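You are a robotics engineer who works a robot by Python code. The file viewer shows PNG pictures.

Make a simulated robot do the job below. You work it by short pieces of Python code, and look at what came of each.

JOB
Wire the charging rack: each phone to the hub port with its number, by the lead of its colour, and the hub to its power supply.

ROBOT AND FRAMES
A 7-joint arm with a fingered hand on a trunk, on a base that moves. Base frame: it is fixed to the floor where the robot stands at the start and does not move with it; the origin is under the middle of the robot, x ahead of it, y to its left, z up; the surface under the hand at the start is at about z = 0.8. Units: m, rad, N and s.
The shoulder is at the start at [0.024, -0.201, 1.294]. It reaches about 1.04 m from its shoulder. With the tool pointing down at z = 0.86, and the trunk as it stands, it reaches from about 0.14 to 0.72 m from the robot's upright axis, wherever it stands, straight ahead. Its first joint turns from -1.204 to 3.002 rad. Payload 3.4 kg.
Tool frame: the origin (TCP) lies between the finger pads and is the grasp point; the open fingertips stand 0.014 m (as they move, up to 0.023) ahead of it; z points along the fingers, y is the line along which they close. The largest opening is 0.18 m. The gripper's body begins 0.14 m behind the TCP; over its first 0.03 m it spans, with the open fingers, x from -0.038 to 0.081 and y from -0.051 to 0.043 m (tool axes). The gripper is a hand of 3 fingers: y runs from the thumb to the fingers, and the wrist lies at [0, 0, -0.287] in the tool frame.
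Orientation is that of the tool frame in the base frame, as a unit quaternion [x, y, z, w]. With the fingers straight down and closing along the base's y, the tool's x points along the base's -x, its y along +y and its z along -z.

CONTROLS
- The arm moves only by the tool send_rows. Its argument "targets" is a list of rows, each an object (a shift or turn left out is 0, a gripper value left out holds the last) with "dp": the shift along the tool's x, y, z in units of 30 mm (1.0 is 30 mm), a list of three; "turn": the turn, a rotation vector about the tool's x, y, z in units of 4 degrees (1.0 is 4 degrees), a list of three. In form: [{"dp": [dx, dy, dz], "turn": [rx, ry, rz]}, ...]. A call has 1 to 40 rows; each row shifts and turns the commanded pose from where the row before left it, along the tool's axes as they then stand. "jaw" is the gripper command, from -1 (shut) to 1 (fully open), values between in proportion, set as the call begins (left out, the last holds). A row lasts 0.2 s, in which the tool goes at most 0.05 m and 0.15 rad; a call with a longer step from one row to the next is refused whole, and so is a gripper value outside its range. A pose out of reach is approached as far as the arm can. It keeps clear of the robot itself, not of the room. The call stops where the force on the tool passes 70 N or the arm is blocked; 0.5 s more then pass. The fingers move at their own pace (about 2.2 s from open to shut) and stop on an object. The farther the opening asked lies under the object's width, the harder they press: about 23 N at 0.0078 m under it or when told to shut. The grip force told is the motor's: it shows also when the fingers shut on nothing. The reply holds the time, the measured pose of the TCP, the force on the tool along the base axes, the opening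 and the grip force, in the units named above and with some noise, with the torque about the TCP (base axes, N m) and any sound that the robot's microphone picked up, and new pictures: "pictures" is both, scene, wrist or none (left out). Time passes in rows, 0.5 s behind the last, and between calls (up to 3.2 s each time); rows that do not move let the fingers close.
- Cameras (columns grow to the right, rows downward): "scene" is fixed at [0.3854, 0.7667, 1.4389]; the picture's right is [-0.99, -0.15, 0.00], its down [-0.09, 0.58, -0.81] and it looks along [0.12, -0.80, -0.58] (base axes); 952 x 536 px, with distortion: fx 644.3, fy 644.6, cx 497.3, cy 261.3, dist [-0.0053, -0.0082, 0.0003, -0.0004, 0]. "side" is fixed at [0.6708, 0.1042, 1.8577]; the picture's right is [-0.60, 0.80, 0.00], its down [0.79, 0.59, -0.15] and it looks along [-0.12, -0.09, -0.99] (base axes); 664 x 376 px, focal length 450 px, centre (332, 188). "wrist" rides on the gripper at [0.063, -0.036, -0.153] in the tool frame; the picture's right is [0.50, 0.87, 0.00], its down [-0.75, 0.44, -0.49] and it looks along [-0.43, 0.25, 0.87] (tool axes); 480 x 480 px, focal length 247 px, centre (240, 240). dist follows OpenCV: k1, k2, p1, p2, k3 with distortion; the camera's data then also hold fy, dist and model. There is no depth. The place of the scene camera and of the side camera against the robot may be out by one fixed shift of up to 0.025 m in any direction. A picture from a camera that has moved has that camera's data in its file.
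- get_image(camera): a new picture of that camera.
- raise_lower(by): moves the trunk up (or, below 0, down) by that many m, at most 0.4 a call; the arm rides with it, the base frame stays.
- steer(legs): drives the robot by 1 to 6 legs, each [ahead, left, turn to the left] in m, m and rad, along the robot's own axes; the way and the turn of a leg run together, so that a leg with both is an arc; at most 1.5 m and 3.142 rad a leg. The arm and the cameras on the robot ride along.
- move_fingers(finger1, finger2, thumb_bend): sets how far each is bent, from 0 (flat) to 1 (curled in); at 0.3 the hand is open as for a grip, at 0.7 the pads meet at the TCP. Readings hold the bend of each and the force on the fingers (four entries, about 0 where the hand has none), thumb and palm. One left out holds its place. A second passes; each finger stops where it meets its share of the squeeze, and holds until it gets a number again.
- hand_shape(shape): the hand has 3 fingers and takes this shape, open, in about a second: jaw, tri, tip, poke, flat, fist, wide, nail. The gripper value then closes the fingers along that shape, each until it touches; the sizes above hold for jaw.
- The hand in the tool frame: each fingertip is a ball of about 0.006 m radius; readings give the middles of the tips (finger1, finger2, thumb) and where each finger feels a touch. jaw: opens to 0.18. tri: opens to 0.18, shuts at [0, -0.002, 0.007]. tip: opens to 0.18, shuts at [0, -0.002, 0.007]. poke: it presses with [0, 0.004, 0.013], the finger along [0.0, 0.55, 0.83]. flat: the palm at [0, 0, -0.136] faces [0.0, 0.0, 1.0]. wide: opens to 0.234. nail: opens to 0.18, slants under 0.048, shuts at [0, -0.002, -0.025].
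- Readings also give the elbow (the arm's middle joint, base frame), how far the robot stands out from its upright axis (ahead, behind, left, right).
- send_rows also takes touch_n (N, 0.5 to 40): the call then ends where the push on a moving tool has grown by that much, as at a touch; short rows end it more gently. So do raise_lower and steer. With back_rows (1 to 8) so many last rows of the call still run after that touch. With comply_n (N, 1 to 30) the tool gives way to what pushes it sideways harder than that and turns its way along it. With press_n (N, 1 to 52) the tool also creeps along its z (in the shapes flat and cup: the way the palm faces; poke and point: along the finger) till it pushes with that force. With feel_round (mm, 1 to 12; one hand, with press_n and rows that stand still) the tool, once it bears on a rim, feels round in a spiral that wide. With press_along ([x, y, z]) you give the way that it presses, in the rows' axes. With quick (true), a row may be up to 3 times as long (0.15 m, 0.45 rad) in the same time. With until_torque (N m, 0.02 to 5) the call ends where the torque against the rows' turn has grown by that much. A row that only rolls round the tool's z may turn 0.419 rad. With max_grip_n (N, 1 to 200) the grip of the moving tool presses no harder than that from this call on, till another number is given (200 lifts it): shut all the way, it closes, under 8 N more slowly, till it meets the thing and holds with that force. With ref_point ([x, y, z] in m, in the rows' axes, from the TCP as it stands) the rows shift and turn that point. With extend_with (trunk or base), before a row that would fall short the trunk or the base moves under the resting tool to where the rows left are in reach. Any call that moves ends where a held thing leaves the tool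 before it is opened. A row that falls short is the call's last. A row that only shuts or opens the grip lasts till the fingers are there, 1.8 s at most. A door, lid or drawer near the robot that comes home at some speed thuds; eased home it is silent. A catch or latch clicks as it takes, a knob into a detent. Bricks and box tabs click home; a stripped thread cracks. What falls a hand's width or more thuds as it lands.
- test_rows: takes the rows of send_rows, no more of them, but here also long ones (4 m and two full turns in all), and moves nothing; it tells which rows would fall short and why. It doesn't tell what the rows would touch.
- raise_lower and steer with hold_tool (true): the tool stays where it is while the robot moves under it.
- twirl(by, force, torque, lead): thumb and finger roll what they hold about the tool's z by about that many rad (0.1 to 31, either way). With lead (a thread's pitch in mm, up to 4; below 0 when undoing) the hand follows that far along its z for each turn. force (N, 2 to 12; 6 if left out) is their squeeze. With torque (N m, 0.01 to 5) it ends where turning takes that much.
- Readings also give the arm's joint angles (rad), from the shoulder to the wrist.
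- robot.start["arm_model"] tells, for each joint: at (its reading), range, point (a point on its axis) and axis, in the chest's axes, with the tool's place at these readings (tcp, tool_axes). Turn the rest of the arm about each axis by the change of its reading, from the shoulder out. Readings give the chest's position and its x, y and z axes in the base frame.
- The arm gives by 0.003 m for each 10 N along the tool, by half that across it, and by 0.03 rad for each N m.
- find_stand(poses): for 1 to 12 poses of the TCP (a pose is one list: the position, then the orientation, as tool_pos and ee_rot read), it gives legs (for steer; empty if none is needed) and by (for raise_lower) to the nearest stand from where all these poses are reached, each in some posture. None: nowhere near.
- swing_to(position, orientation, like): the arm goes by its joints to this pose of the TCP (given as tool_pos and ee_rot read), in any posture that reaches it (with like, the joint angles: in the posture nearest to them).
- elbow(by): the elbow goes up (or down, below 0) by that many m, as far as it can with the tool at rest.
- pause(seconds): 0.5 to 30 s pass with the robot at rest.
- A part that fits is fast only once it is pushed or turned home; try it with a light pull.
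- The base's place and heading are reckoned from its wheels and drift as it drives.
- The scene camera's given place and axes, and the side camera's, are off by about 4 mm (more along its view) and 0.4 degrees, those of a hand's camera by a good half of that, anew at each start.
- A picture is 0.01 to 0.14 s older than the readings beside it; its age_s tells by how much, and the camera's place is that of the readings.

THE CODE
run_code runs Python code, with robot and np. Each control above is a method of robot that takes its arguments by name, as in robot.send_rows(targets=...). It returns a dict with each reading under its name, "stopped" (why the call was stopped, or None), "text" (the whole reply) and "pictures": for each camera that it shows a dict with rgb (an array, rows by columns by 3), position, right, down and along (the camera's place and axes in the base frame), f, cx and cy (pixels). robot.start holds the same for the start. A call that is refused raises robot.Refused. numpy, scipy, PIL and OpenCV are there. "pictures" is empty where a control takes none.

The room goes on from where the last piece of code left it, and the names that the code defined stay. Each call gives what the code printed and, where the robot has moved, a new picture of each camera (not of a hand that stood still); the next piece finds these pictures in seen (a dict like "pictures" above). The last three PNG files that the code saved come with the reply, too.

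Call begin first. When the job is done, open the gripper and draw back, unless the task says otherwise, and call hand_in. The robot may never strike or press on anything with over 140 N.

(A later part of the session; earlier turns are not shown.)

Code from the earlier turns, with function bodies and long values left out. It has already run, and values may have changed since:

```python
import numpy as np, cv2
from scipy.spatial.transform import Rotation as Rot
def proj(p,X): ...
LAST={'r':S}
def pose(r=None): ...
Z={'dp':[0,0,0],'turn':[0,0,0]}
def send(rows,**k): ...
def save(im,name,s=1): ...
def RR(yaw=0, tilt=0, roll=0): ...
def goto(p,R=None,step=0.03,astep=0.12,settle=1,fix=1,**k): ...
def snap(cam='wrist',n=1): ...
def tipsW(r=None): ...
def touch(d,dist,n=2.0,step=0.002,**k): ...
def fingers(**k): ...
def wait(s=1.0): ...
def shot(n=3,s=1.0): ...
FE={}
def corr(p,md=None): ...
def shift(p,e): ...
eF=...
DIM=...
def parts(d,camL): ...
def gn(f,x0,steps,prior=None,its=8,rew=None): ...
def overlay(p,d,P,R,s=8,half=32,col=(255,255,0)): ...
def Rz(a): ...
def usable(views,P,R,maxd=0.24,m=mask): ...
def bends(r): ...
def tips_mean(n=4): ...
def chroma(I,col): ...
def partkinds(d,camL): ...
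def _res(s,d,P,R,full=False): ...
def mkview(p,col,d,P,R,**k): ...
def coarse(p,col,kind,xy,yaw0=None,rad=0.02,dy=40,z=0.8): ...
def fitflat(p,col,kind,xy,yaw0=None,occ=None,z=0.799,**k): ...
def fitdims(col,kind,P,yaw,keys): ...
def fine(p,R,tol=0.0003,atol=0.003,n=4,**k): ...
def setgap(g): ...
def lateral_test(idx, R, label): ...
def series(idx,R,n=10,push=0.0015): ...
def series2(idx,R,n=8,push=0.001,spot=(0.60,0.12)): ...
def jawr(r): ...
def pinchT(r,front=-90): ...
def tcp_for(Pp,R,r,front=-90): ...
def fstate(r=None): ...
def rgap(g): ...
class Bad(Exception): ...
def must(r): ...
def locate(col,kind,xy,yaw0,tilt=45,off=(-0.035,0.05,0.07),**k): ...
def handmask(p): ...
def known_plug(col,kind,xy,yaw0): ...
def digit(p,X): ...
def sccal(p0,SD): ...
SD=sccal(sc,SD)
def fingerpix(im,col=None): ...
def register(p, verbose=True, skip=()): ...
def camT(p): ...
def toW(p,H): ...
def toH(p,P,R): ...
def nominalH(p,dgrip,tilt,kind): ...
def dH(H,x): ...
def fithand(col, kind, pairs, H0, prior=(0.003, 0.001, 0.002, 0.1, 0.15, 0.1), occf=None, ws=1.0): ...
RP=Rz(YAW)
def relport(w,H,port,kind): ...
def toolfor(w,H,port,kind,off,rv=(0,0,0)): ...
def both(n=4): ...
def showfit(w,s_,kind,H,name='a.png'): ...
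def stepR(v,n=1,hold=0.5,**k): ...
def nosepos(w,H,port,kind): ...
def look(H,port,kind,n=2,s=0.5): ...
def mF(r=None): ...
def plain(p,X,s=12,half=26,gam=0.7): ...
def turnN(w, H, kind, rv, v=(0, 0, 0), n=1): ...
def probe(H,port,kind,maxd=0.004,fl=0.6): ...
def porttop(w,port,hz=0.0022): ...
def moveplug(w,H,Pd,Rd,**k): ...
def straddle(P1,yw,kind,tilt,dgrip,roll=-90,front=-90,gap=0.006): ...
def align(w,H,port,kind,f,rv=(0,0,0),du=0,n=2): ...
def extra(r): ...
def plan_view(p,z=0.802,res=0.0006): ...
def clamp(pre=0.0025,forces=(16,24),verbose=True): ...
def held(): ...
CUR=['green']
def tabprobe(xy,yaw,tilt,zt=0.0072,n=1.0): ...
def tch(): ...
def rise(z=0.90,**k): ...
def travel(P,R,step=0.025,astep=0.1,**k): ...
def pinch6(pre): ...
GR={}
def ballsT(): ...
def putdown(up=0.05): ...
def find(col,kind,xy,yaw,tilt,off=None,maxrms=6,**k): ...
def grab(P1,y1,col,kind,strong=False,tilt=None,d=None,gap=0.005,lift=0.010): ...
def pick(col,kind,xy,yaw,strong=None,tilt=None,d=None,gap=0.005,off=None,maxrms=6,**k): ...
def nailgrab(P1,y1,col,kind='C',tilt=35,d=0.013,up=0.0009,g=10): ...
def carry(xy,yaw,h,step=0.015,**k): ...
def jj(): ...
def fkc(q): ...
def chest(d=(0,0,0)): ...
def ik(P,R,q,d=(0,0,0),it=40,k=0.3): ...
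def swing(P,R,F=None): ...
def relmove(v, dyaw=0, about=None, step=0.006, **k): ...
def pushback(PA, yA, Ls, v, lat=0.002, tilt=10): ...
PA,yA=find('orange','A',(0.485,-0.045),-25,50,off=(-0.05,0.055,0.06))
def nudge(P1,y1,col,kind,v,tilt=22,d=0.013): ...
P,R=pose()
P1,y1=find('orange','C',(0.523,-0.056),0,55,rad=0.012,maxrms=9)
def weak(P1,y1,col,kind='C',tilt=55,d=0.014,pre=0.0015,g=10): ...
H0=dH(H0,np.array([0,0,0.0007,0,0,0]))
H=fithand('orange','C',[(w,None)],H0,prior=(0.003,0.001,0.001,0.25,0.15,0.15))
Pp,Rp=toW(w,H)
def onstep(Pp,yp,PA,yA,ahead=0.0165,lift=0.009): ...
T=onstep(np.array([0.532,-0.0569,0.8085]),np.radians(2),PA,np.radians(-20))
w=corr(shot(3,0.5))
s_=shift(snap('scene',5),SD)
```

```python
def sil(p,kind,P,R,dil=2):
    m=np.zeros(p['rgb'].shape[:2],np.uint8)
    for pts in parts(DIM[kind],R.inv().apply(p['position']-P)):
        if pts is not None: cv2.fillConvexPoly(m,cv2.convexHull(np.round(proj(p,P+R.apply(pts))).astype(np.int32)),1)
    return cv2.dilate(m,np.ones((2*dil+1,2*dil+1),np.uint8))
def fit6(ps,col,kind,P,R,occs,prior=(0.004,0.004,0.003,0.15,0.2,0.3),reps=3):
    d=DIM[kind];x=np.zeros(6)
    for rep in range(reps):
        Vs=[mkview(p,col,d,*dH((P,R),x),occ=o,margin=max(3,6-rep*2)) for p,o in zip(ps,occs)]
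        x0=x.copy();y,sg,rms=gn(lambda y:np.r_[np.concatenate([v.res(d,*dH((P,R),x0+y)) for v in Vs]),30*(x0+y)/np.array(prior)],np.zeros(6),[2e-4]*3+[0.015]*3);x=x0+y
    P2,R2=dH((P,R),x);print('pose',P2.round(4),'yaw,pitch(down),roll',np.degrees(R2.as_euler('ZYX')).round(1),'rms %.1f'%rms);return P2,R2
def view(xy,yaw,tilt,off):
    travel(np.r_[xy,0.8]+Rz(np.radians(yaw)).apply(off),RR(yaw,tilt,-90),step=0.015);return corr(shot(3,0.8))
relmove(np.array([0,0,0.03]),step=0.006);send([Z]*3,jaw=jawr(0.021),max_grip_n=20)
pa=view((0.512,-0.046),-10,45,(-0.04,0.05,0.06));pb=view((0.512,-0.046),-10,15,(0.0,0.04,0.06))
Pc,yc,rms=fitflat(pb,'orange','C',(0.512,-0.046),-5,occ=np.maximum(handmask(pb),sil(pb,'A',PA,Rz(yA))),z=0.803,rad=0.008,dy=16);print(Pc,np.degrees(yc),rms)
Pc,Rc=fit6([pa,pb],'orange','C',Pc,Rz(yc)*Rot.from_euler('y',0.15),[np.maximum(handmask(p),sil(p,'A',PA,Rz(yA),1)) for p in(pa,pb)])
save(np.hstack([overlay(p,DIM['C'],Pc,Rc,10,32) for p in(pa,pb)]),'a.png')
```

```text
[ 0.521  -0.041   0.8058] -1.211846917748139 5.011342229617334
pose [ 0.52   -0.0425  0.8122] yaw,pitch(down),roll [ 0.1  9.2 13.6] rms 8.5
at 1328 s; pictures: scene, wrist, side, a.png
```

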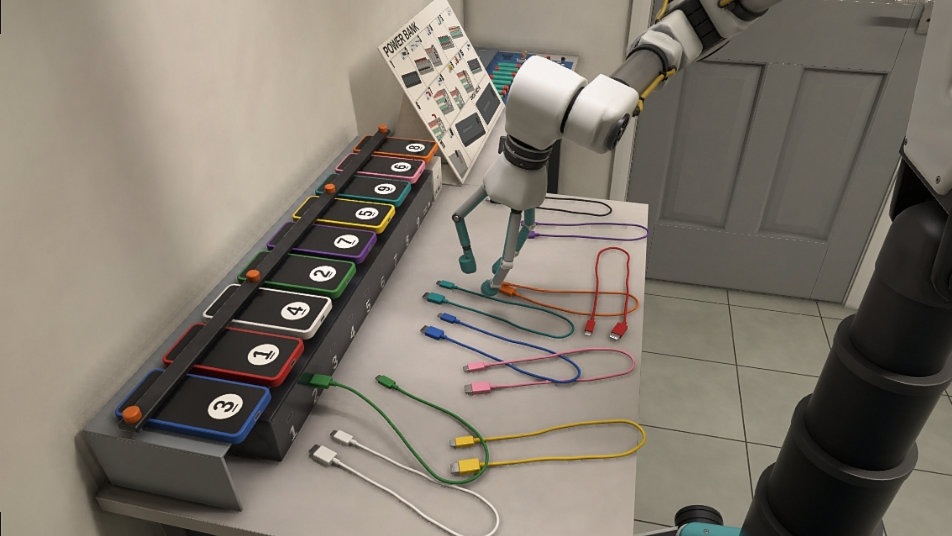

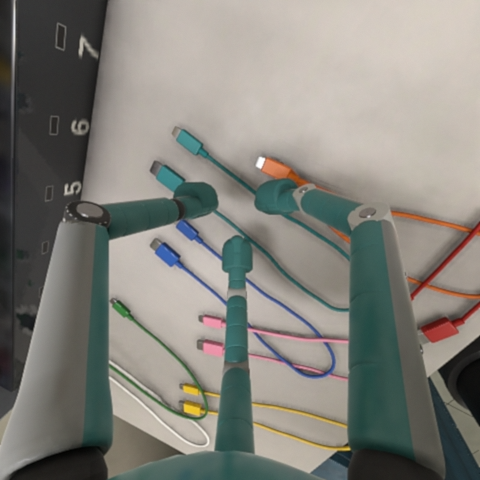

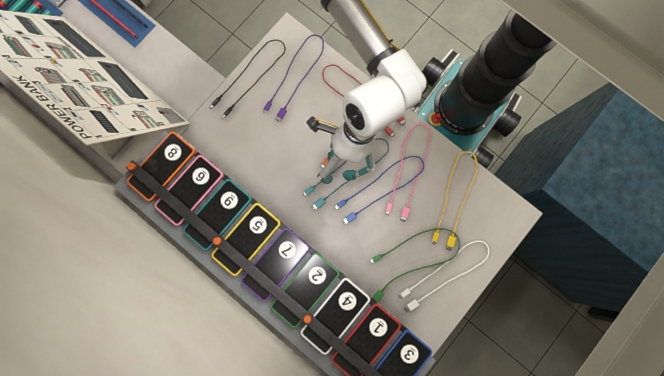

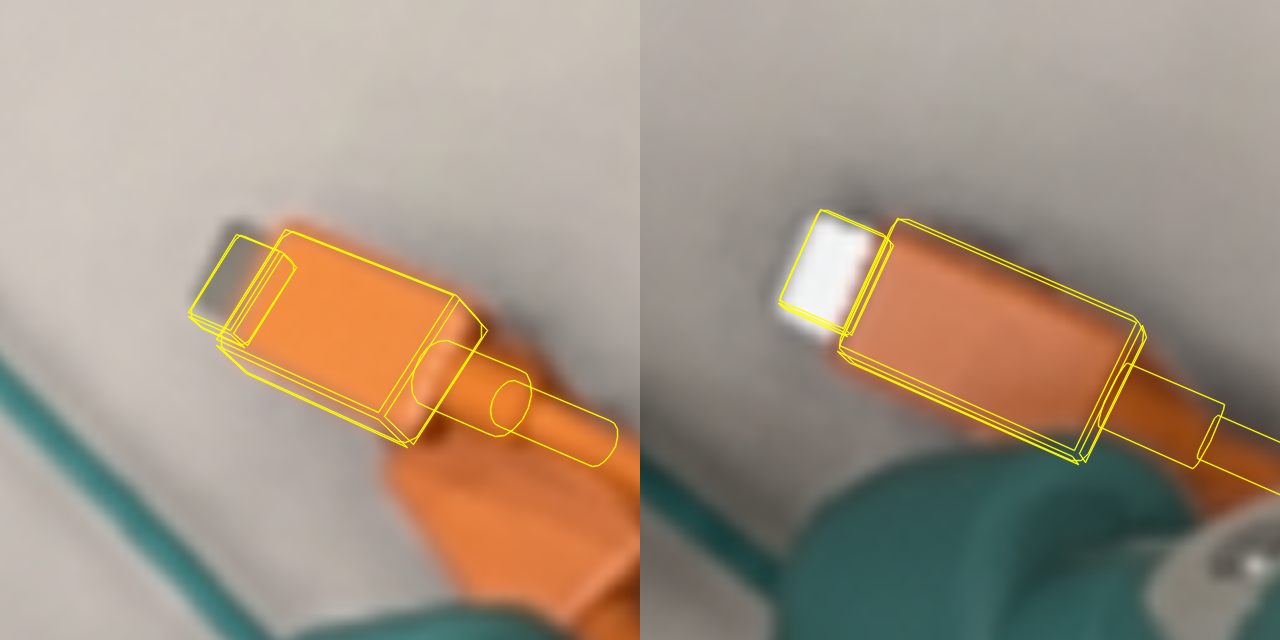

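```python
def straddle2(P1,yw,kind,tilt,dgrip,zb=0.0,occx=None,gap=0.005,up=0.0):
    d=DIM[kind];r0=rgap(d['W']);R=RR(np.degrees(yw),tilt,-90);G=P1+Rz(yw).apply([-dgrip,0,0]);G[2]=0.808
    travel(tcp_for(G+[0,0,0.035],R,r0),R,step=0.015,jaw=jawr(rgap(d['W']+gap)),max_grip_n=20)
    must(goto(tcp_for(G+[0,0,0.016+zb],R,r0),R,fix=0,step=0.006))
    p=corr(shot(2,0.7));occ=handmask(p)
    if occx: occ=np.maximum(occ,occx(p))
    P2,y2,rms=fitflat(p,CUR[0],kind,P1[:2]+Rz(yw).apply([-d['L']/2,0,0])[:2],np.degrees(yw),occ=occ,rad=0.005,dy=4,z=0.799+zb)
    T=tipsW();c=(T[0]+T[1])/2;e=Rz(-yw).apply(P2+Rz(y2).apply([-dgrip,0,0])-c);e[0]-=0.5*(rgap(d['W']+gap)-r0)*np.cos(np.radians(tilt));e[2]=0
    print('recheck',(e*1000).round(1),round(np.degrees(y2-yw),1),round(rms,1));IM['re']=overlay(p,d,P2,Rz(y2),8,40)
    if np.abs(e).max()<0.003 and abs(y2-yw)<0.09: relmove(Rz(yw).apply(e)*0.7)
    r=touch([0,0,-1],0.024+zb,n=1.5,step=0.0015);T=tipsW();print('down',r['stopped'] is not None,T[:,2].round(4))
    if T[:2,2].min()>0.8105: raise Bad('touched high')
    if up: stepR([0,0,up],hold=0)
def firm(forces=(10,24)):
    send([Z],max_grip_n=forces[0]);tb=0.55;fingers(thumb_bend=tb)
    for g in forces:
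        send([Z],max_grip_n=g);fingers(finger1=0.78,finger2=0.78)
        if min(LAST['r']['finger forces'][:2])<0.24*g: fingers(finger1=0.78,finger2=0.78)
        tb-=0.02;fingers(thumb_bend=tb);fstate()
        if min(LAST['r']['finger forces'][:2])<0.24*g: raise Bad('no firm grip')
IM={}
CUR[0]='orange';Pc=np.array([0.520,-0.042,0.8085])
straddle2(Pc,0.0,'C',45,0.012,zb=0.0055,occx=lambda p:sil(p,'A',PA,Rz(yA),1),up=0.001)
firm();tch()
GR.update(col='orange',kind='C',tilt=45,d=0.011,strong=True)
relmove(np.array([0,0,0.006]),step=0.003);fstate();tch()
w=corr(shot(3,0.5));s_=shift(snap('scene',5),SD)
save(np.hstack([IM['re'],plain(w,tipsW()[:2].mean(0),8,40),plain(s_,tipsW()[:2].mean(0),10,32)]),'a.png')
```

```text
recheck [1.8 2.2 0. ] -6.1 14.7
down True [0.8073 0.8071 0.8229]
tips [[10.1, 3.0, 5.0], [-9.3, 3.9, 6.4], [-0.4, -44.7, 6.7]] f 4.6 4.6 0.1 g 4.7 w 0.0345 F [-0.04, 0.02, 0.05] z 0.82
tips [[8.7, -0.1, 5.0], [-10.4, -0.6, 5.4], [0.0, -49.6, 7.0]] f 8.7 8.7 0.0 g 8.9 w 0.0353 F [0.01, -0.18, 0.05] z 0.82
   touch [[6.3, 0.3, 4.9], [-5.6, 0.2, 5.2]] below centre [0.2 0.4] tip z [0.8166 0.8166]
tips [[8.7, -0.1, 5.0], [-10.4, -0.6, 5.4], [0.0, -49.6, 7.0]] f 8.6 8.7 0.1 g 8.2 w 0.0353 F [0.0, -0.9, 0.3] z 0.8245
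   touch [[5.9, 0.2, 5.4], [-6.0, -0.2, 5.1]] below centre [0.5 0. ] tip z [0.821 0.821]
at 1347 s; pictures: scene, wrist, side, a.png
```

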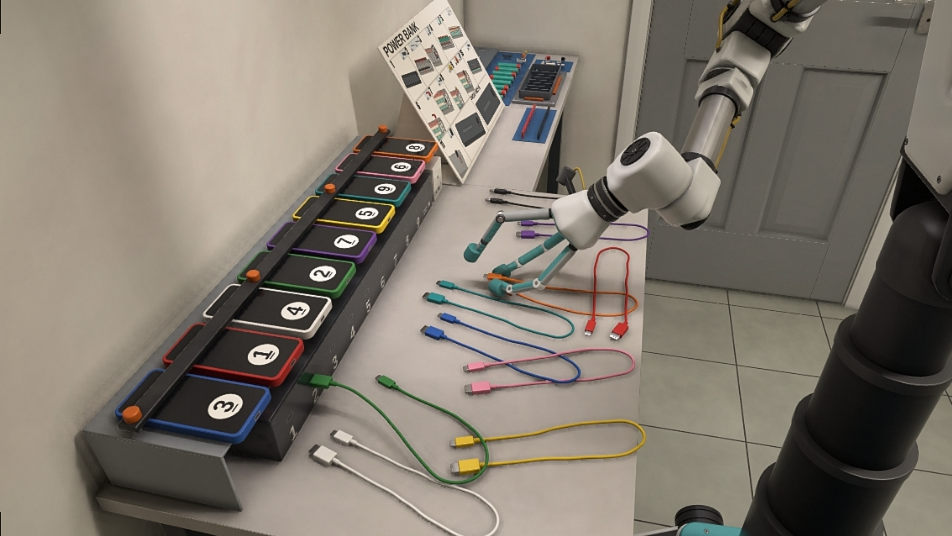

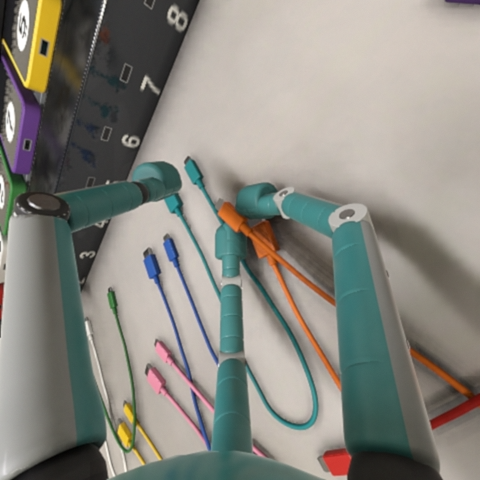

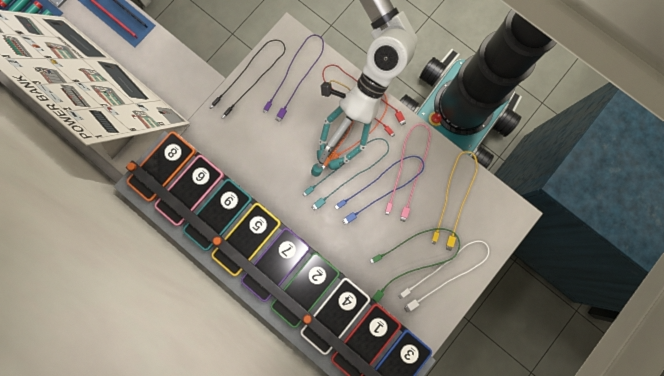

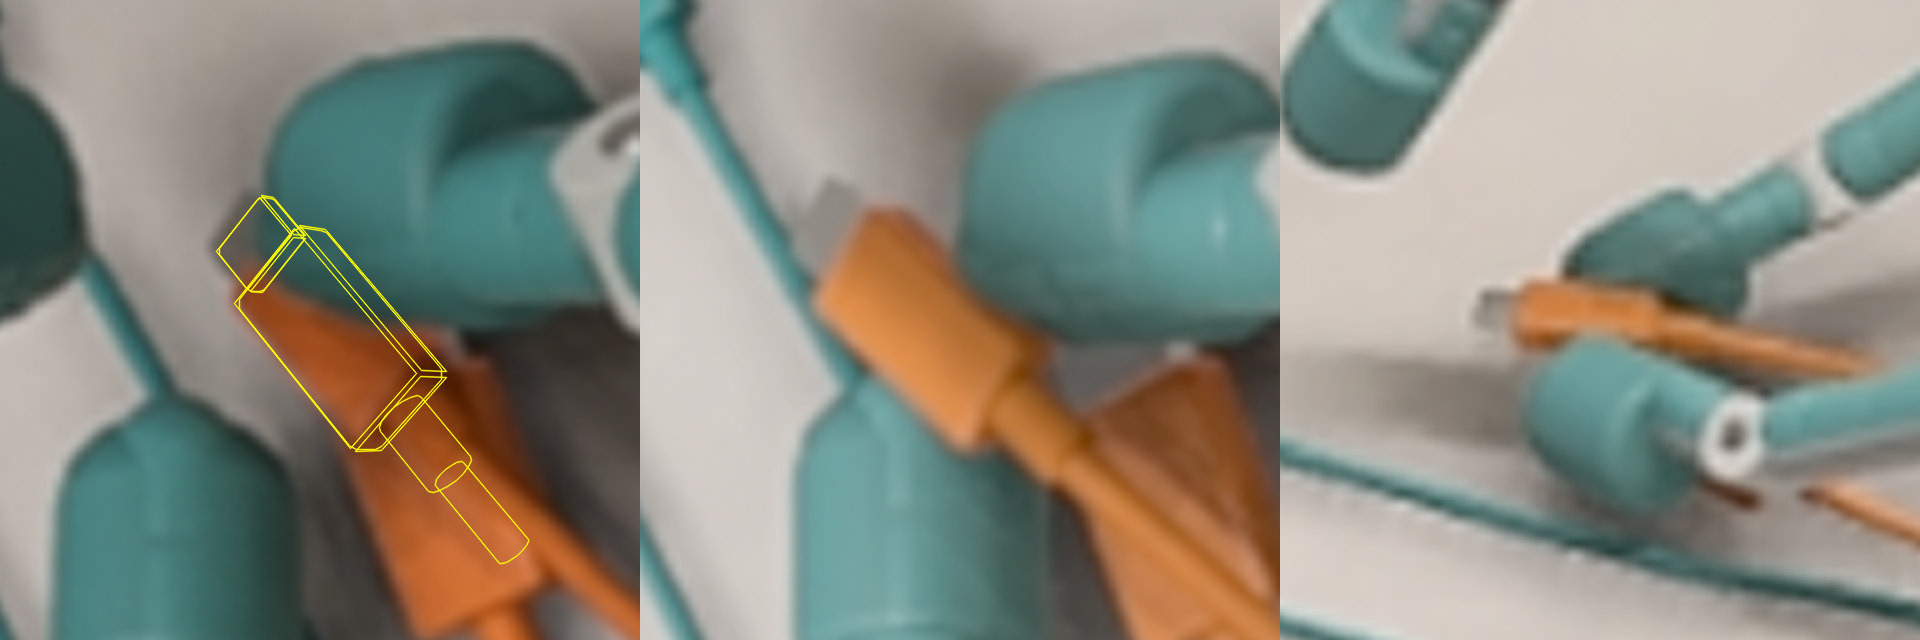

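```python
H0=nominalH(w,0.011,45,'C');H0=dH(H0,np.array([0,0,0.0045,0,0,0]))
H=fithand('orange','C',[(w,s_)],H0,prior=(0.003,0.001,0.003,0.15,0.2,0.15))
showfit(w,s_,'C',H,'b.png')
carry((0.515,-0.05),-2,0.05);carry((0.54,-0.13),-12,0.10);carry((0.575,-0.22),-10,0.115)
for i in range(3): fingers(thumb_bend=0.1)
wait(0.5);fstate();jj()
must(goto(*toolfor(w:=corr(shot(1,0.5)),H,'porange','C',[-0.04,0,0.003]),step=0.012,astep=0.05,fix=0));held();jj()
w,s_=both();H=fithand('orange','C',[(w,s_)],H,prior=(0.002,0.001,0.002,0.1,0.1,0.1));relport(w,H,'porange','C');showfit(w,s_,'C',H)
```

```text
in hand: d(f,l,u) mm [1.2 1.7 1. ] roll,pitch,yaw [-3.3 -2.2  0.5] +- [0.22 0.24 0.31] [2.7 0.8 0.6] rms 11.4
at [ 0.515 -0.05 ] -2 0.05 F [0.0, 0.1, 0.1] ff [8.7, 8.7]
at [ 0.54 -0.13] -12 0.1 F [-0.3, 0.4, 0.3] ff [8.7, 8.7]
at [ 0.575 -0.22 ] -10 0.115 F [-0.8, -0.3, -0.4] ff [8.7, 8.7]
tips [[8.9, 0.1, 4.5], [-10.4, -0.6, 5.4], [-0.4, -124.7, -6.4]] f 8.7 8.7 0.0 g 8.8 w 0.1112 F [0.25, 0.01, -0.3] z 0.9272
q [0.48, 1.29, -1.24, 2.12, -0.0, -0.94, -1.54] elbow [0.12, -0.41, 1.26]
q [0.52, 1.36, -1.24, 1.85, 0.18, -0.49, -1.72] elbow [0.11, -0.41, 1.28]
reg ['dcout', 'ppink', 'Lpink', 'porange', 'Lorange'] shift mm [0.5 1.4 0.8] res px 0.12
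in hand: d(f,l,u) mm [0.8 0.2 0.4] roll,pitch,yaw [ 2.6 -4.7 -0.8] +- [0.19 0.17 0.29] [1.9 1.1 0.6] rms 7.9
nose to porange (f,l,u) mm [-38.9   -2.     3.21] roll,pitch,yaw [ 2.8 -5.2 -0.5]
at 1359 s; pictures: scene, wrist, side, b.png, a.png
```

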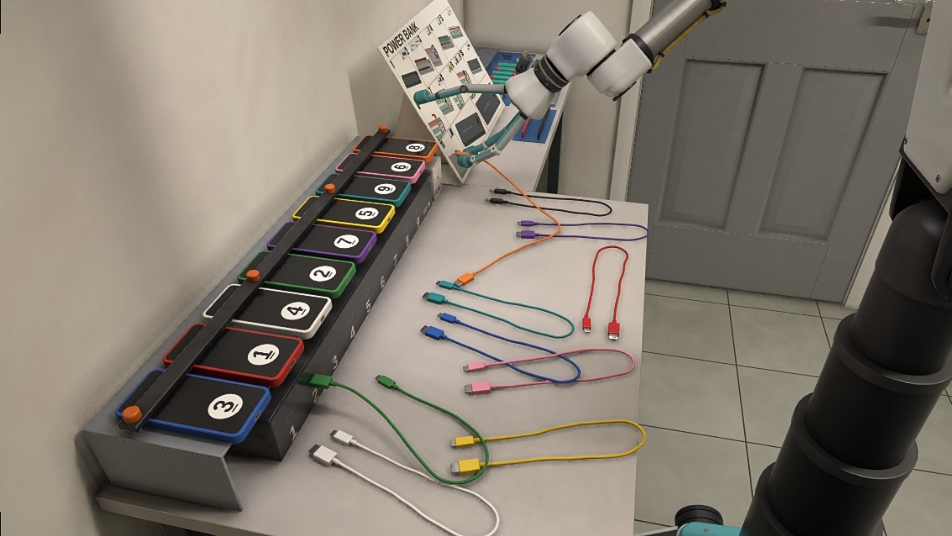

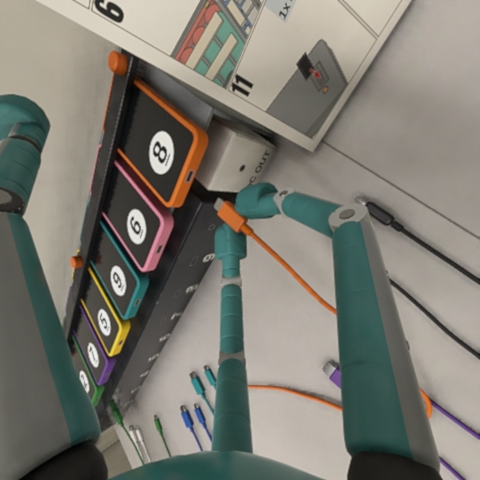

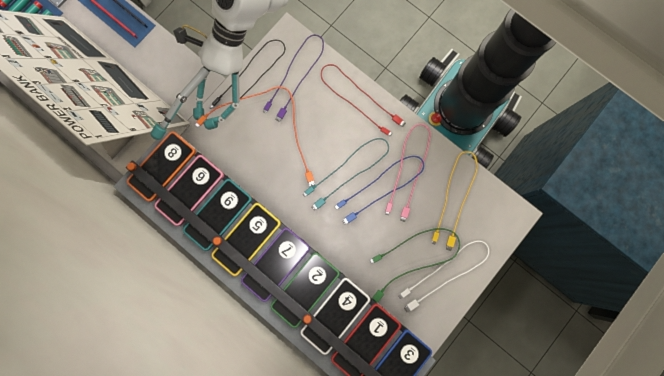

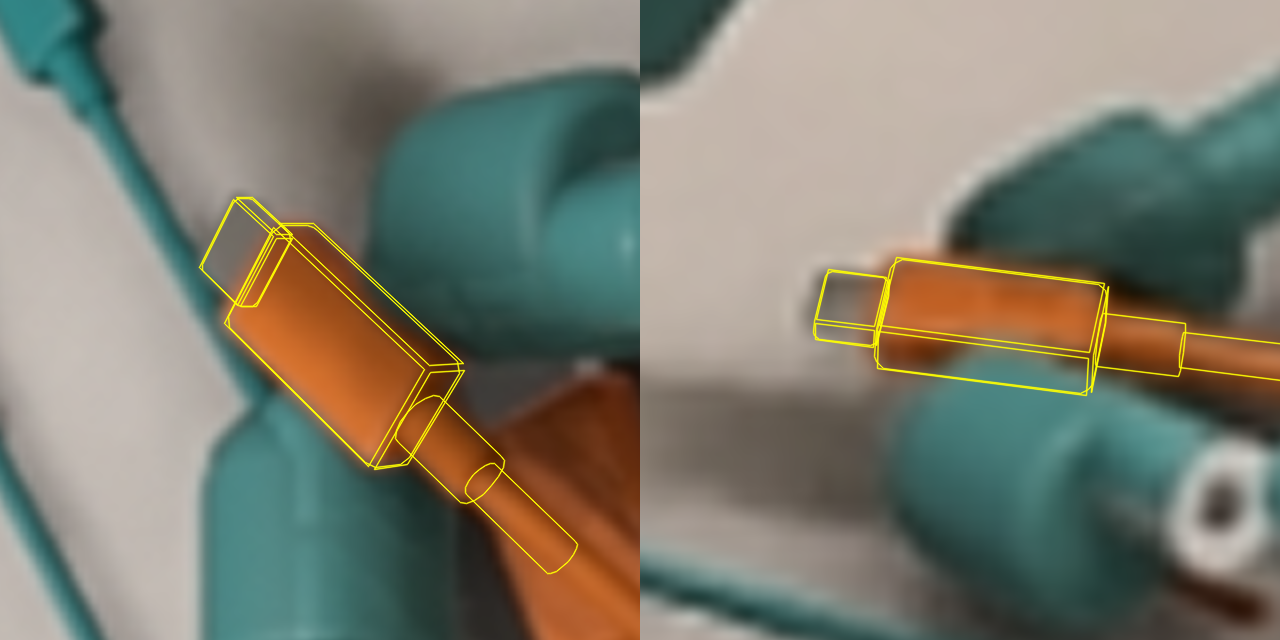

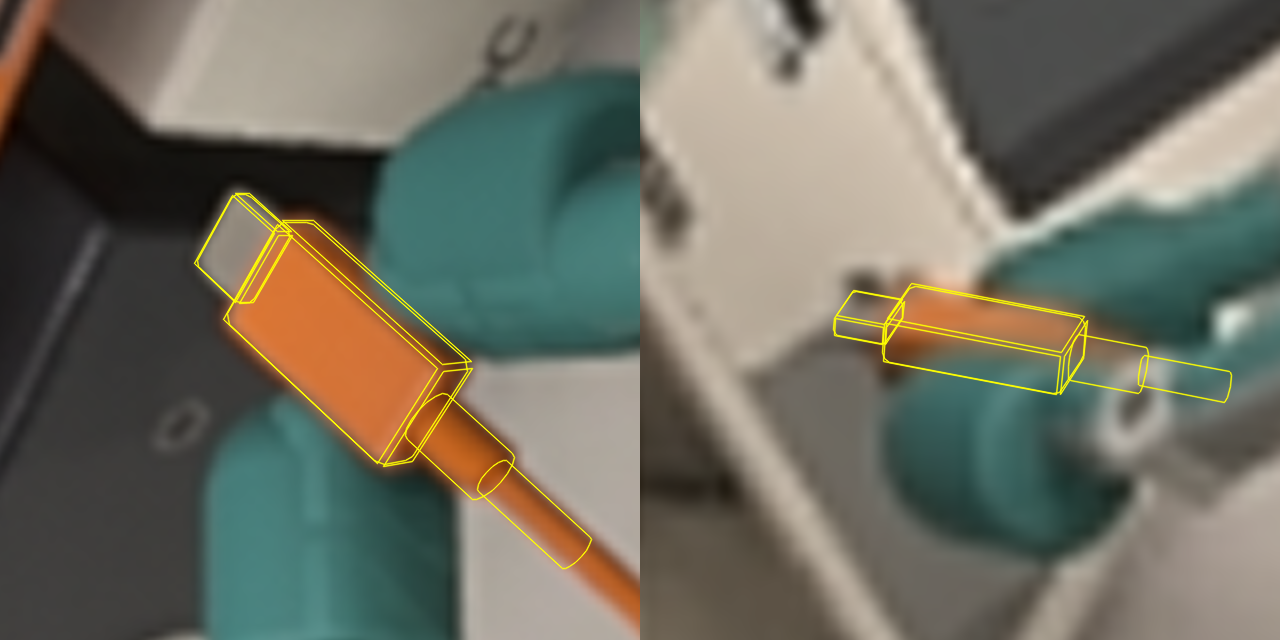

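```python
w=align(w,H,'porange','C',-0.012)
w,s_=both();H=fithand('orange','C',[(w,s_)],H,prior=(0.002,0.001,0.002,0.1,0.1,0.1));relport(w,H,'porange','C');showfit(w,s_,'C',H,'b.png')
w=align(w,H,'porange','C',-0.003)
w,s_=both();H=fithand('orange','C',[(w,s_)],H,prior=(0.002,0.001,0.002,0.1,0.1,0.1));relport(w,H,'porange','C');showfit(w,s_,'C',H)
print('in tool',(w['tool'][1].inv().apply(toW(w,H)[0]-w['e'][:3]-w['tool'][0])*1000).round(1));fstate();jj()
```

```text
aligned [-13.2   -0.24  -0.3 ]
reg ['pteal', 'Lteal', 'ppink', 'Lpink', 'porange', 'Lorange'] shift mm [-0.5  0.4  0.5] res px 0.12
in hand: d(f,l,u) mm [-0.2 -0.1  0.2] roll,pitch,yaw [-1.1  0.1  0.1] +- [0.19 0.16 0.33] [2.2 1.  0.5] rms 7.6
nose to porange (f,l,u) mm [-13.44  -0.34  -0.22] roll,pitch,yaw [-1.3  0.3 -0.3]
aligned [-3.34 -0.57  0.22]
reg ['Lteal', 'ppink', 'Lpink', 'Lorange'] shift mm [ 0.6  0.8 -0.4] res px 0.04
in hand: d(f,l,u) mm [ 0.3  0.3 -0.4] roll,pitch,yaw [ 0.3 -2.4 -0.9] +- [0.26 0.25 0.45] [2.9 1.5 0.8] rms 9.7
nose to porange (f,l,u) mm [-2.98 -0.33  0.28] roll,pitch,yaw [ 0.2 -2.3 -0.7]
in tool [  0.  -11.   11.7]
tips [[8.9, 0.1, 4.5], [-10.4, -0.6, 5.4], [-0.4, -124.7, -6.4]] f 8.7 8.7 0.0 g 8.5 w 0.1112 F [-0.09, 0.19, -0.32] z 0.8999
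q [0.71, 1.27, -1.31, 1.79, 0.53, -0.61, -2.05] elbow [0.14, -0.4, 1.27]
at 1366 s; pictures: scene, wrist, side, b.png, a.png
```

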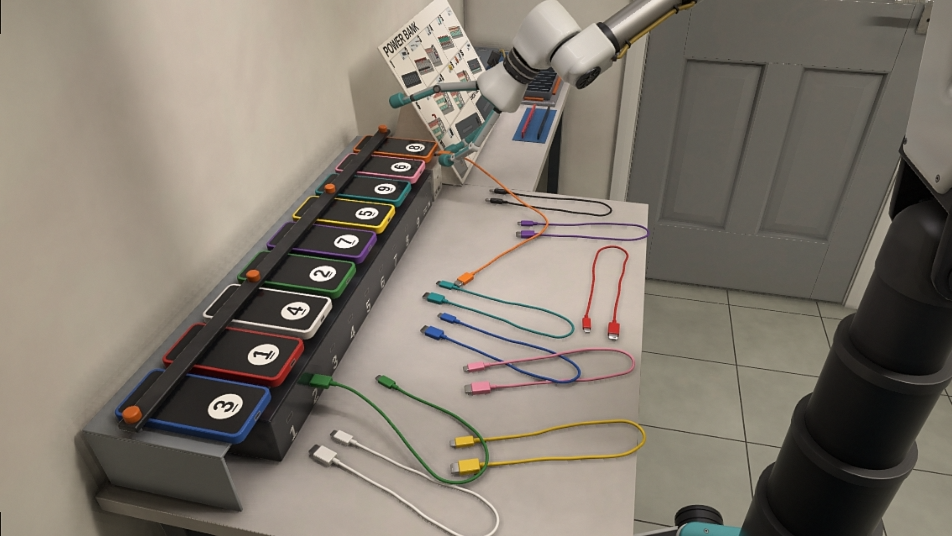

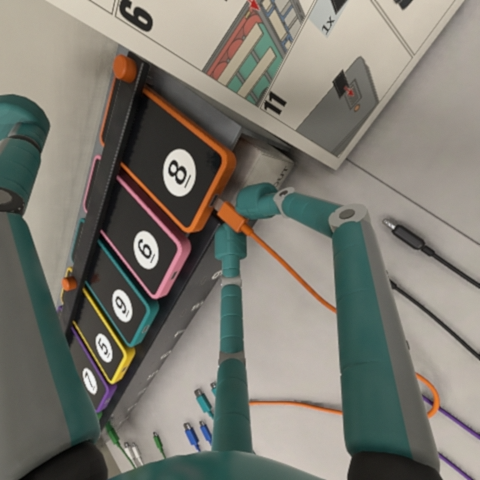

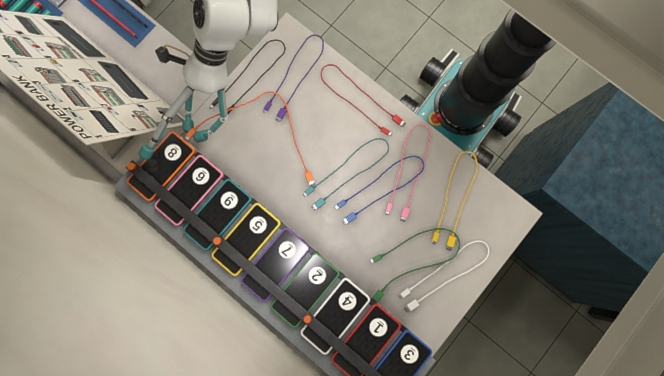

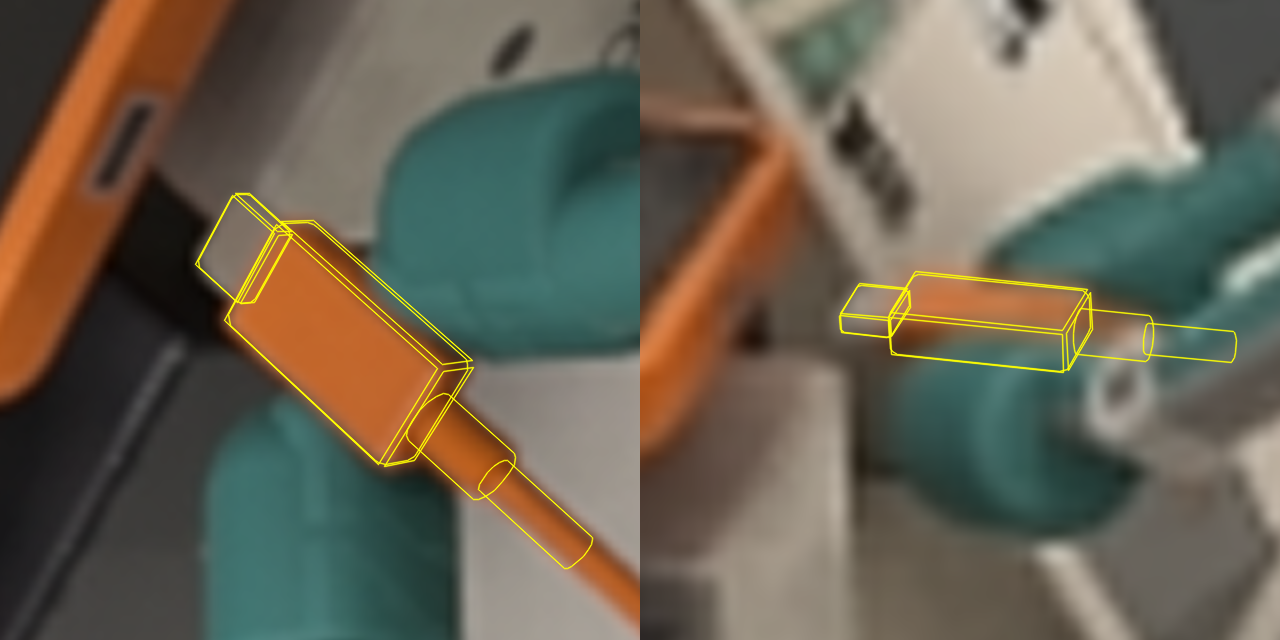

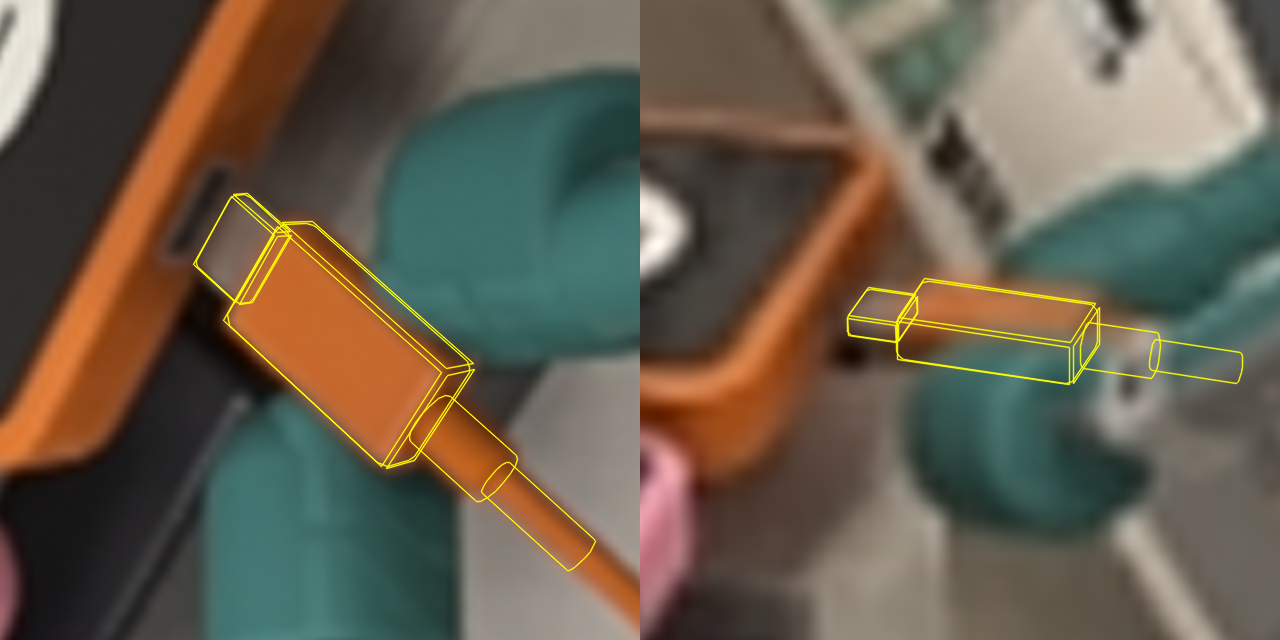

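```python
import io,contextlib
def quiet(f,*a,**k):
    with contextlib.redirect_stdout(io.StringIO()): return f(*a,**k)
def track(w,H,col,kind,occf=None):
    return quiet(fithand,col,kind,[(w,None)],H,prior=(0.003,0.0004,0.0015,0.03,0.08,0.05),occf=occf)
ST={}
def pstep(v,show=True):
    if np.any(v): stepR(v,hold=0)
    w=register(corr(shot(2,0.9)),False);F=mF()-ST['F0'];ST['Ht']=track(w,ST['Ht'],ST['col'],ST['kind'],ST.get('occf'));ST['w']=w
    o0=nosepos(w,ST['H'],ST['port'],ST['kind']);o=nosepos(w,ST['Ht'],ST['port'],ST['kind']);a=np.degrees((RP.inv()*toW(w,ST['Ht'])[1]).as_rotvec());ff=LAST['r']['finger forces']
    if show: print('hand',(o0*1000).round(1),'nose',(o*1000).round(1),'rpy',a.round(0),'F',F.round(1),'ff',ff[:2],extra(LAST['r']) or '')
    return o0,o,F
def pstart(H,col,kind,port,occf=None):
    wait(0.5);ST.update(H=H,Ht=H,col=col,kind=kind,port=port,occf=occf,F0=mF(wait(1.5)))
pstart(H,'orange','C','porange')
for i in range(12):
    o0,o,F=pstep([0.0008,0.0002*(i==0),0])
    if F[0]<-1.5 or o0[0]>0.0045: break
save(np.hstack([overlay(ST['w'],DIM['C'],*toW(ST['w'],ST['Ht']),10,32),plain(ST['w'],FE['porange'],16,20)]),'a.png')
```

```text
hand [-2.1  0.7 -0.4] nose [-2.1  0.7 -0.4] rpy [ 0. -2. -1.] F [ 0.3  0.1 -0. ] ff [8.7, 8.7] 
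hand [-1.3  0.5  0.2] nose [-1.9  0.4  0.9] rpy [ 1. -2.  0.] F [-0.1  0.5  0.2] ff [8.6, 8.8] 
hand [-1.4  0.5  0.2] nose [-2.   0.4  0.9] rpy [ 1. -2.  0.] F [-0.2  0.2 -0.2] ff [8.8, 8.9] 
hand [-0.   1.4 -1.1] nose [-0.4  1.4 -1. ] rpy [ 1. -5. -1.] F [-0.5 -0.2  0.1] ff [8.9, 8.6] 
hand [ 0.3  1.2 -0.4] nose [ 0.3  1.5 -1.1] rpy [ 2. -8. -2.] F [-1.3  0.3  0. ] ff [8.8, 9.0] 
hand [ 1.2  1.1 -0.3] nose [ 1.   1.6 -1.4] rpy [  2. -10.  -3.] F [-1.8  0.3 -0.1] ff [8.9, 9.0]
at 1377 s; pictures: scene, wrist, side, a.png
```

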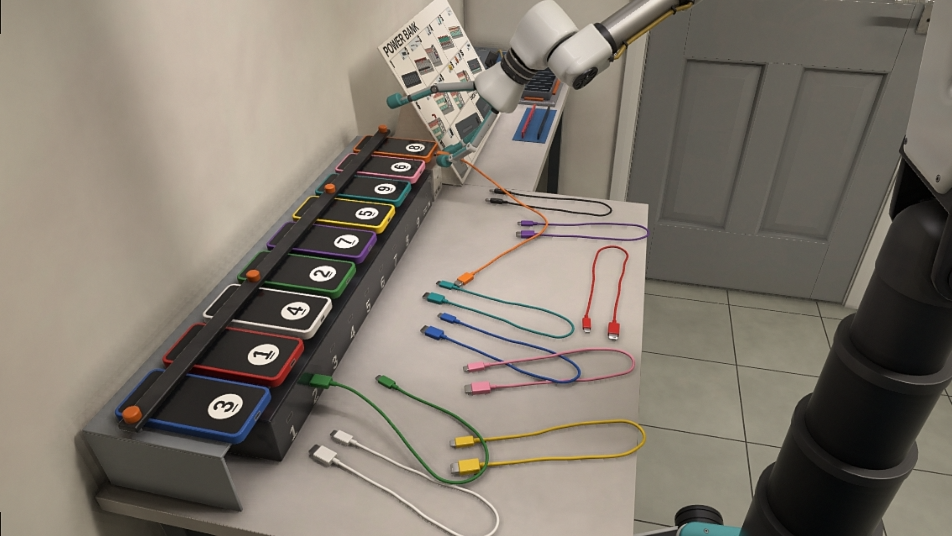

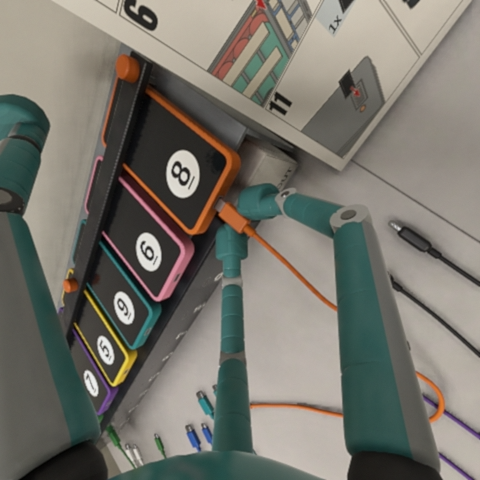

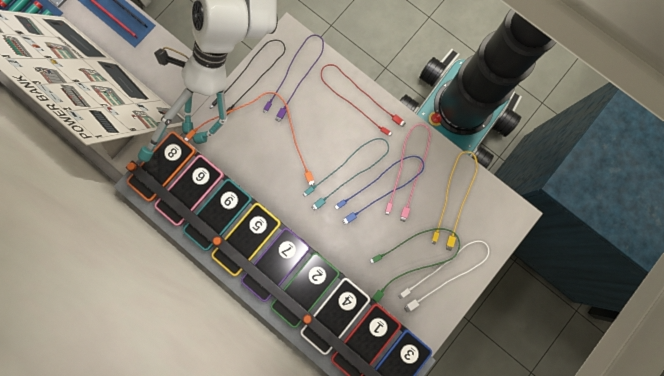

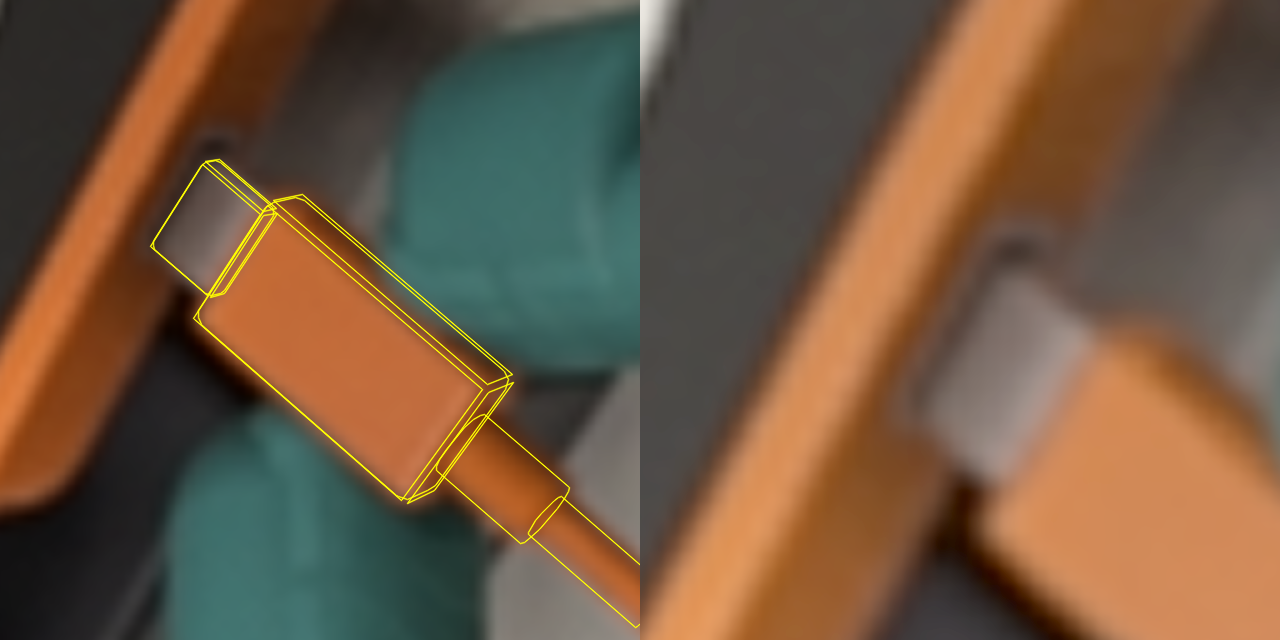

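```python
stepR([-0.004,-0.001,0.0005]);w,s_=both();H=fithand('orange','C',[(w,s_)],H,prior=(0.001,0.0005,0.001,0.05,0.08,0.05));relport(w,H,'porange','C')
def approach(H,col,kind,port,du=0.0,dl=0.0,fmax=1.5,dmax=0.004,occf=None,n=14):
    pstart(H,col,kind,port,occf);o0,o,F=pstep([0,0,0])
    for i in range(n):
        e=np.array([0,dl,du])-o0;big=np.abs(e[1:]).max()>0.0007 and o0[0]<-0.0005
        o0,o,F=pstep([0.0 if big and o0[0]>-0.0025 else 0.0008,np.clip(0.7*e[1],-0.001,0.001),np.clip(0.6*e[2],-0.001,0.001)])
        if F[0]<-fmax or o0[0]>dmax: break
    save(np.hstack([overlay(ST['w'],DIM[kind],*toW(ST['w'],ST['Ht']),10,32),plain(ST['w'],FE[port],16,20)]),'a.png');return o0,o,F
approach(H,'orange','C','porange',du=0.0006,dl=-0.0002);
```

```text
reg ['Lteal', 'ppink', 'Lpink', 'Lorange'] shift mm [-0.1  0.8  0.9] res px 0.06
in hand: d(f,l,u) mm [-0.3 -0.1 -0.6] roll,pitch,yaw [ 0.2 -3.3 -1.4] +- [0.26 0.24 0.47] [2.7 1.6 0.8] rms 11.1
nose to porange (f,l,u) mm [-1.2   0.08 -0.02] roll,pitch,yaw [ 0.4 -5.6 -2.1]
hand [-1.2  0.1 -0.1] nose [-1.2  0.1 -0.1] rpy [ 0. -6. -2.] F [-0.2  0.3  0.2] ff [8.9, 9.1] 
hand [-1.1 -0.2  0.3] nose [-0.7  0.  -0.6] rpy [ 1. -5. -2.] F [-0.1 -0.1  0.1] ff [9.0, 9.0] 
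hand [-0.5 -0.3  0. ] nose [-0.3  0.2 -0.8] rpy [ 1. -6. -2.] F [-0.7 -0.3  0. ] ff [9.0, 9.1] 
hand [0.  0.5 0.4] nose [ 0.8  0.9 -2. ] rpy [ 2. -6. -4.] F [-1.  -0.3  0.2] ff [9.1, 8.7] 
hand [0.8 0.4 1.2] nose [ 1.4  0.9 -2.1] rpy [ 3. -3. -3.] F [-1.6 -0.1 -0.2] ff [9.0, 8.9]
at 1387 s; pictures: scene, wrist, side, a.png
```

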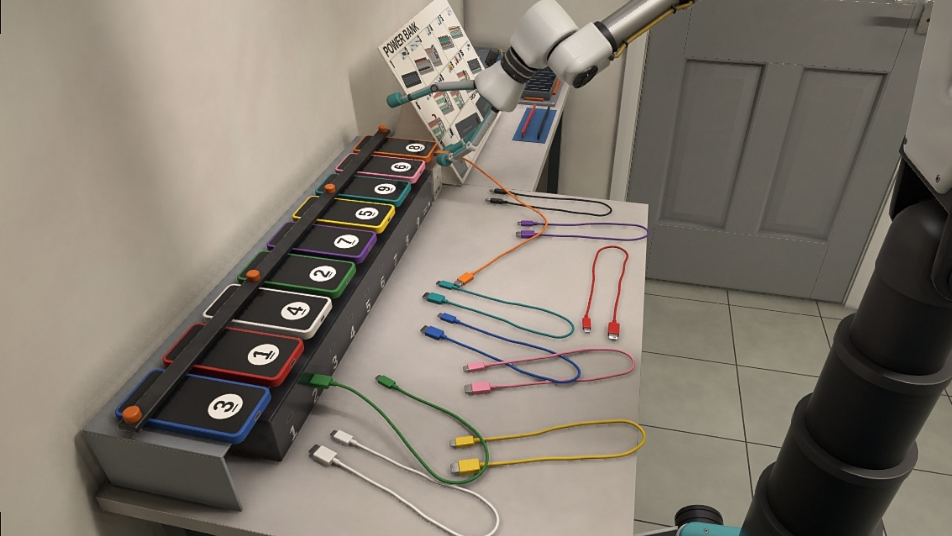

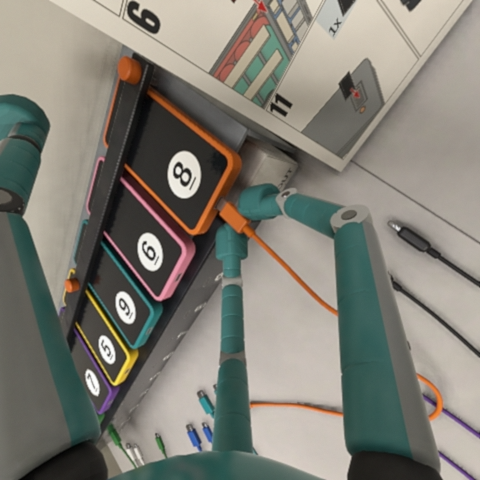

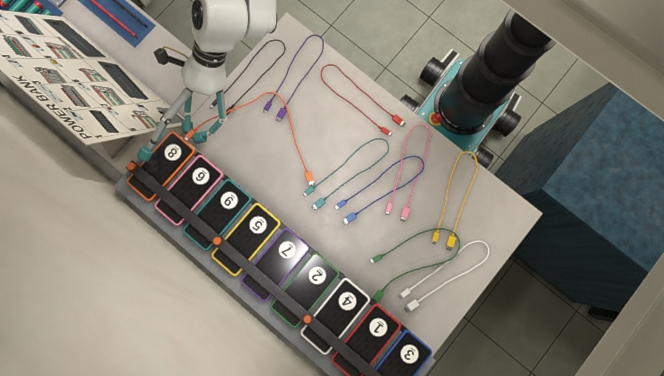

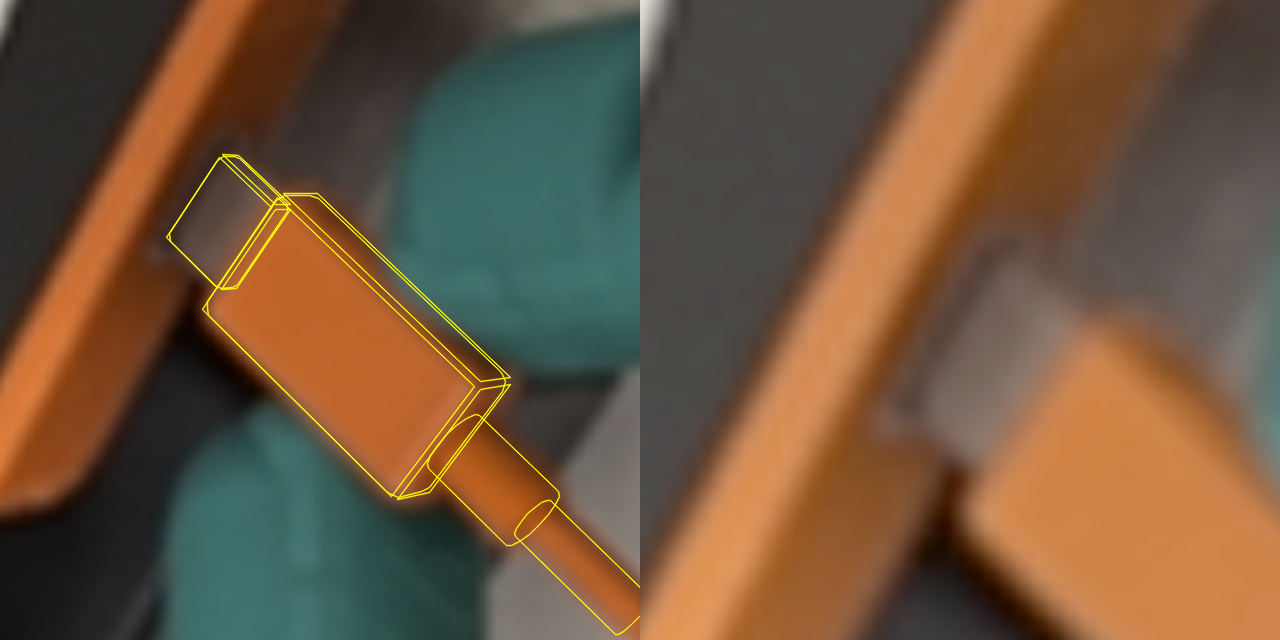

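```python
ims=[]
for i in range(5):
    o0,o,F=pstep([0.001,0,0.0003]);ims.append(plain(ST['w'],FE['porange']-0.004*eF,12,20))
    if F[0]<-5.5: break
save(np.hstack(ims),'a.png');fstate()
```

```text
hand [1.2 0.3 1.8] nose [ 1.6  1.2 -2.5] rpy [ 4. -0. -2.] F [-2.  -0.1 -0.4] ff [9.0, 9.0] 
hand [1.7 0.1 1.7] nose [ 2.   1.4 -3. ] rpy [ 3.  1. -1.] F [-2.3  0.2 -0.2] ff [9.0, 8.9] 
hand [2.3 0.1 2.1] nose [ 2.4  1.6 -3.3] rpy [ 3. -0. -2.] F [-3.2  0.2 -0.2] ff [9.1, 9.1] 
hand [3.7 0.  2.1] nose [ 2.9  1.6 -3.2] rpy [ 3. -2. -2.] F [-4.7  0.3 -0.1] ff [9.1, 9.2] 
hand [3.8 0.  2.1] nose [ 2.8  1.6 -3.3] rpy [ 4. -2. -2.] F [-4.4  0.2 -0.3] ff [9.2, 9.2] 
tips [[9.3, 4.0, 6.1], [-10.1, 2.8, 6.1], [-0.4, -124.7, -6.4]] f 9.2 9.2 0.0 g 9.4 w 0.1146 F [-4.62, 0.4, -0.54] z 0.9021
at 1394 s; pictures: scene, wrist, side
```

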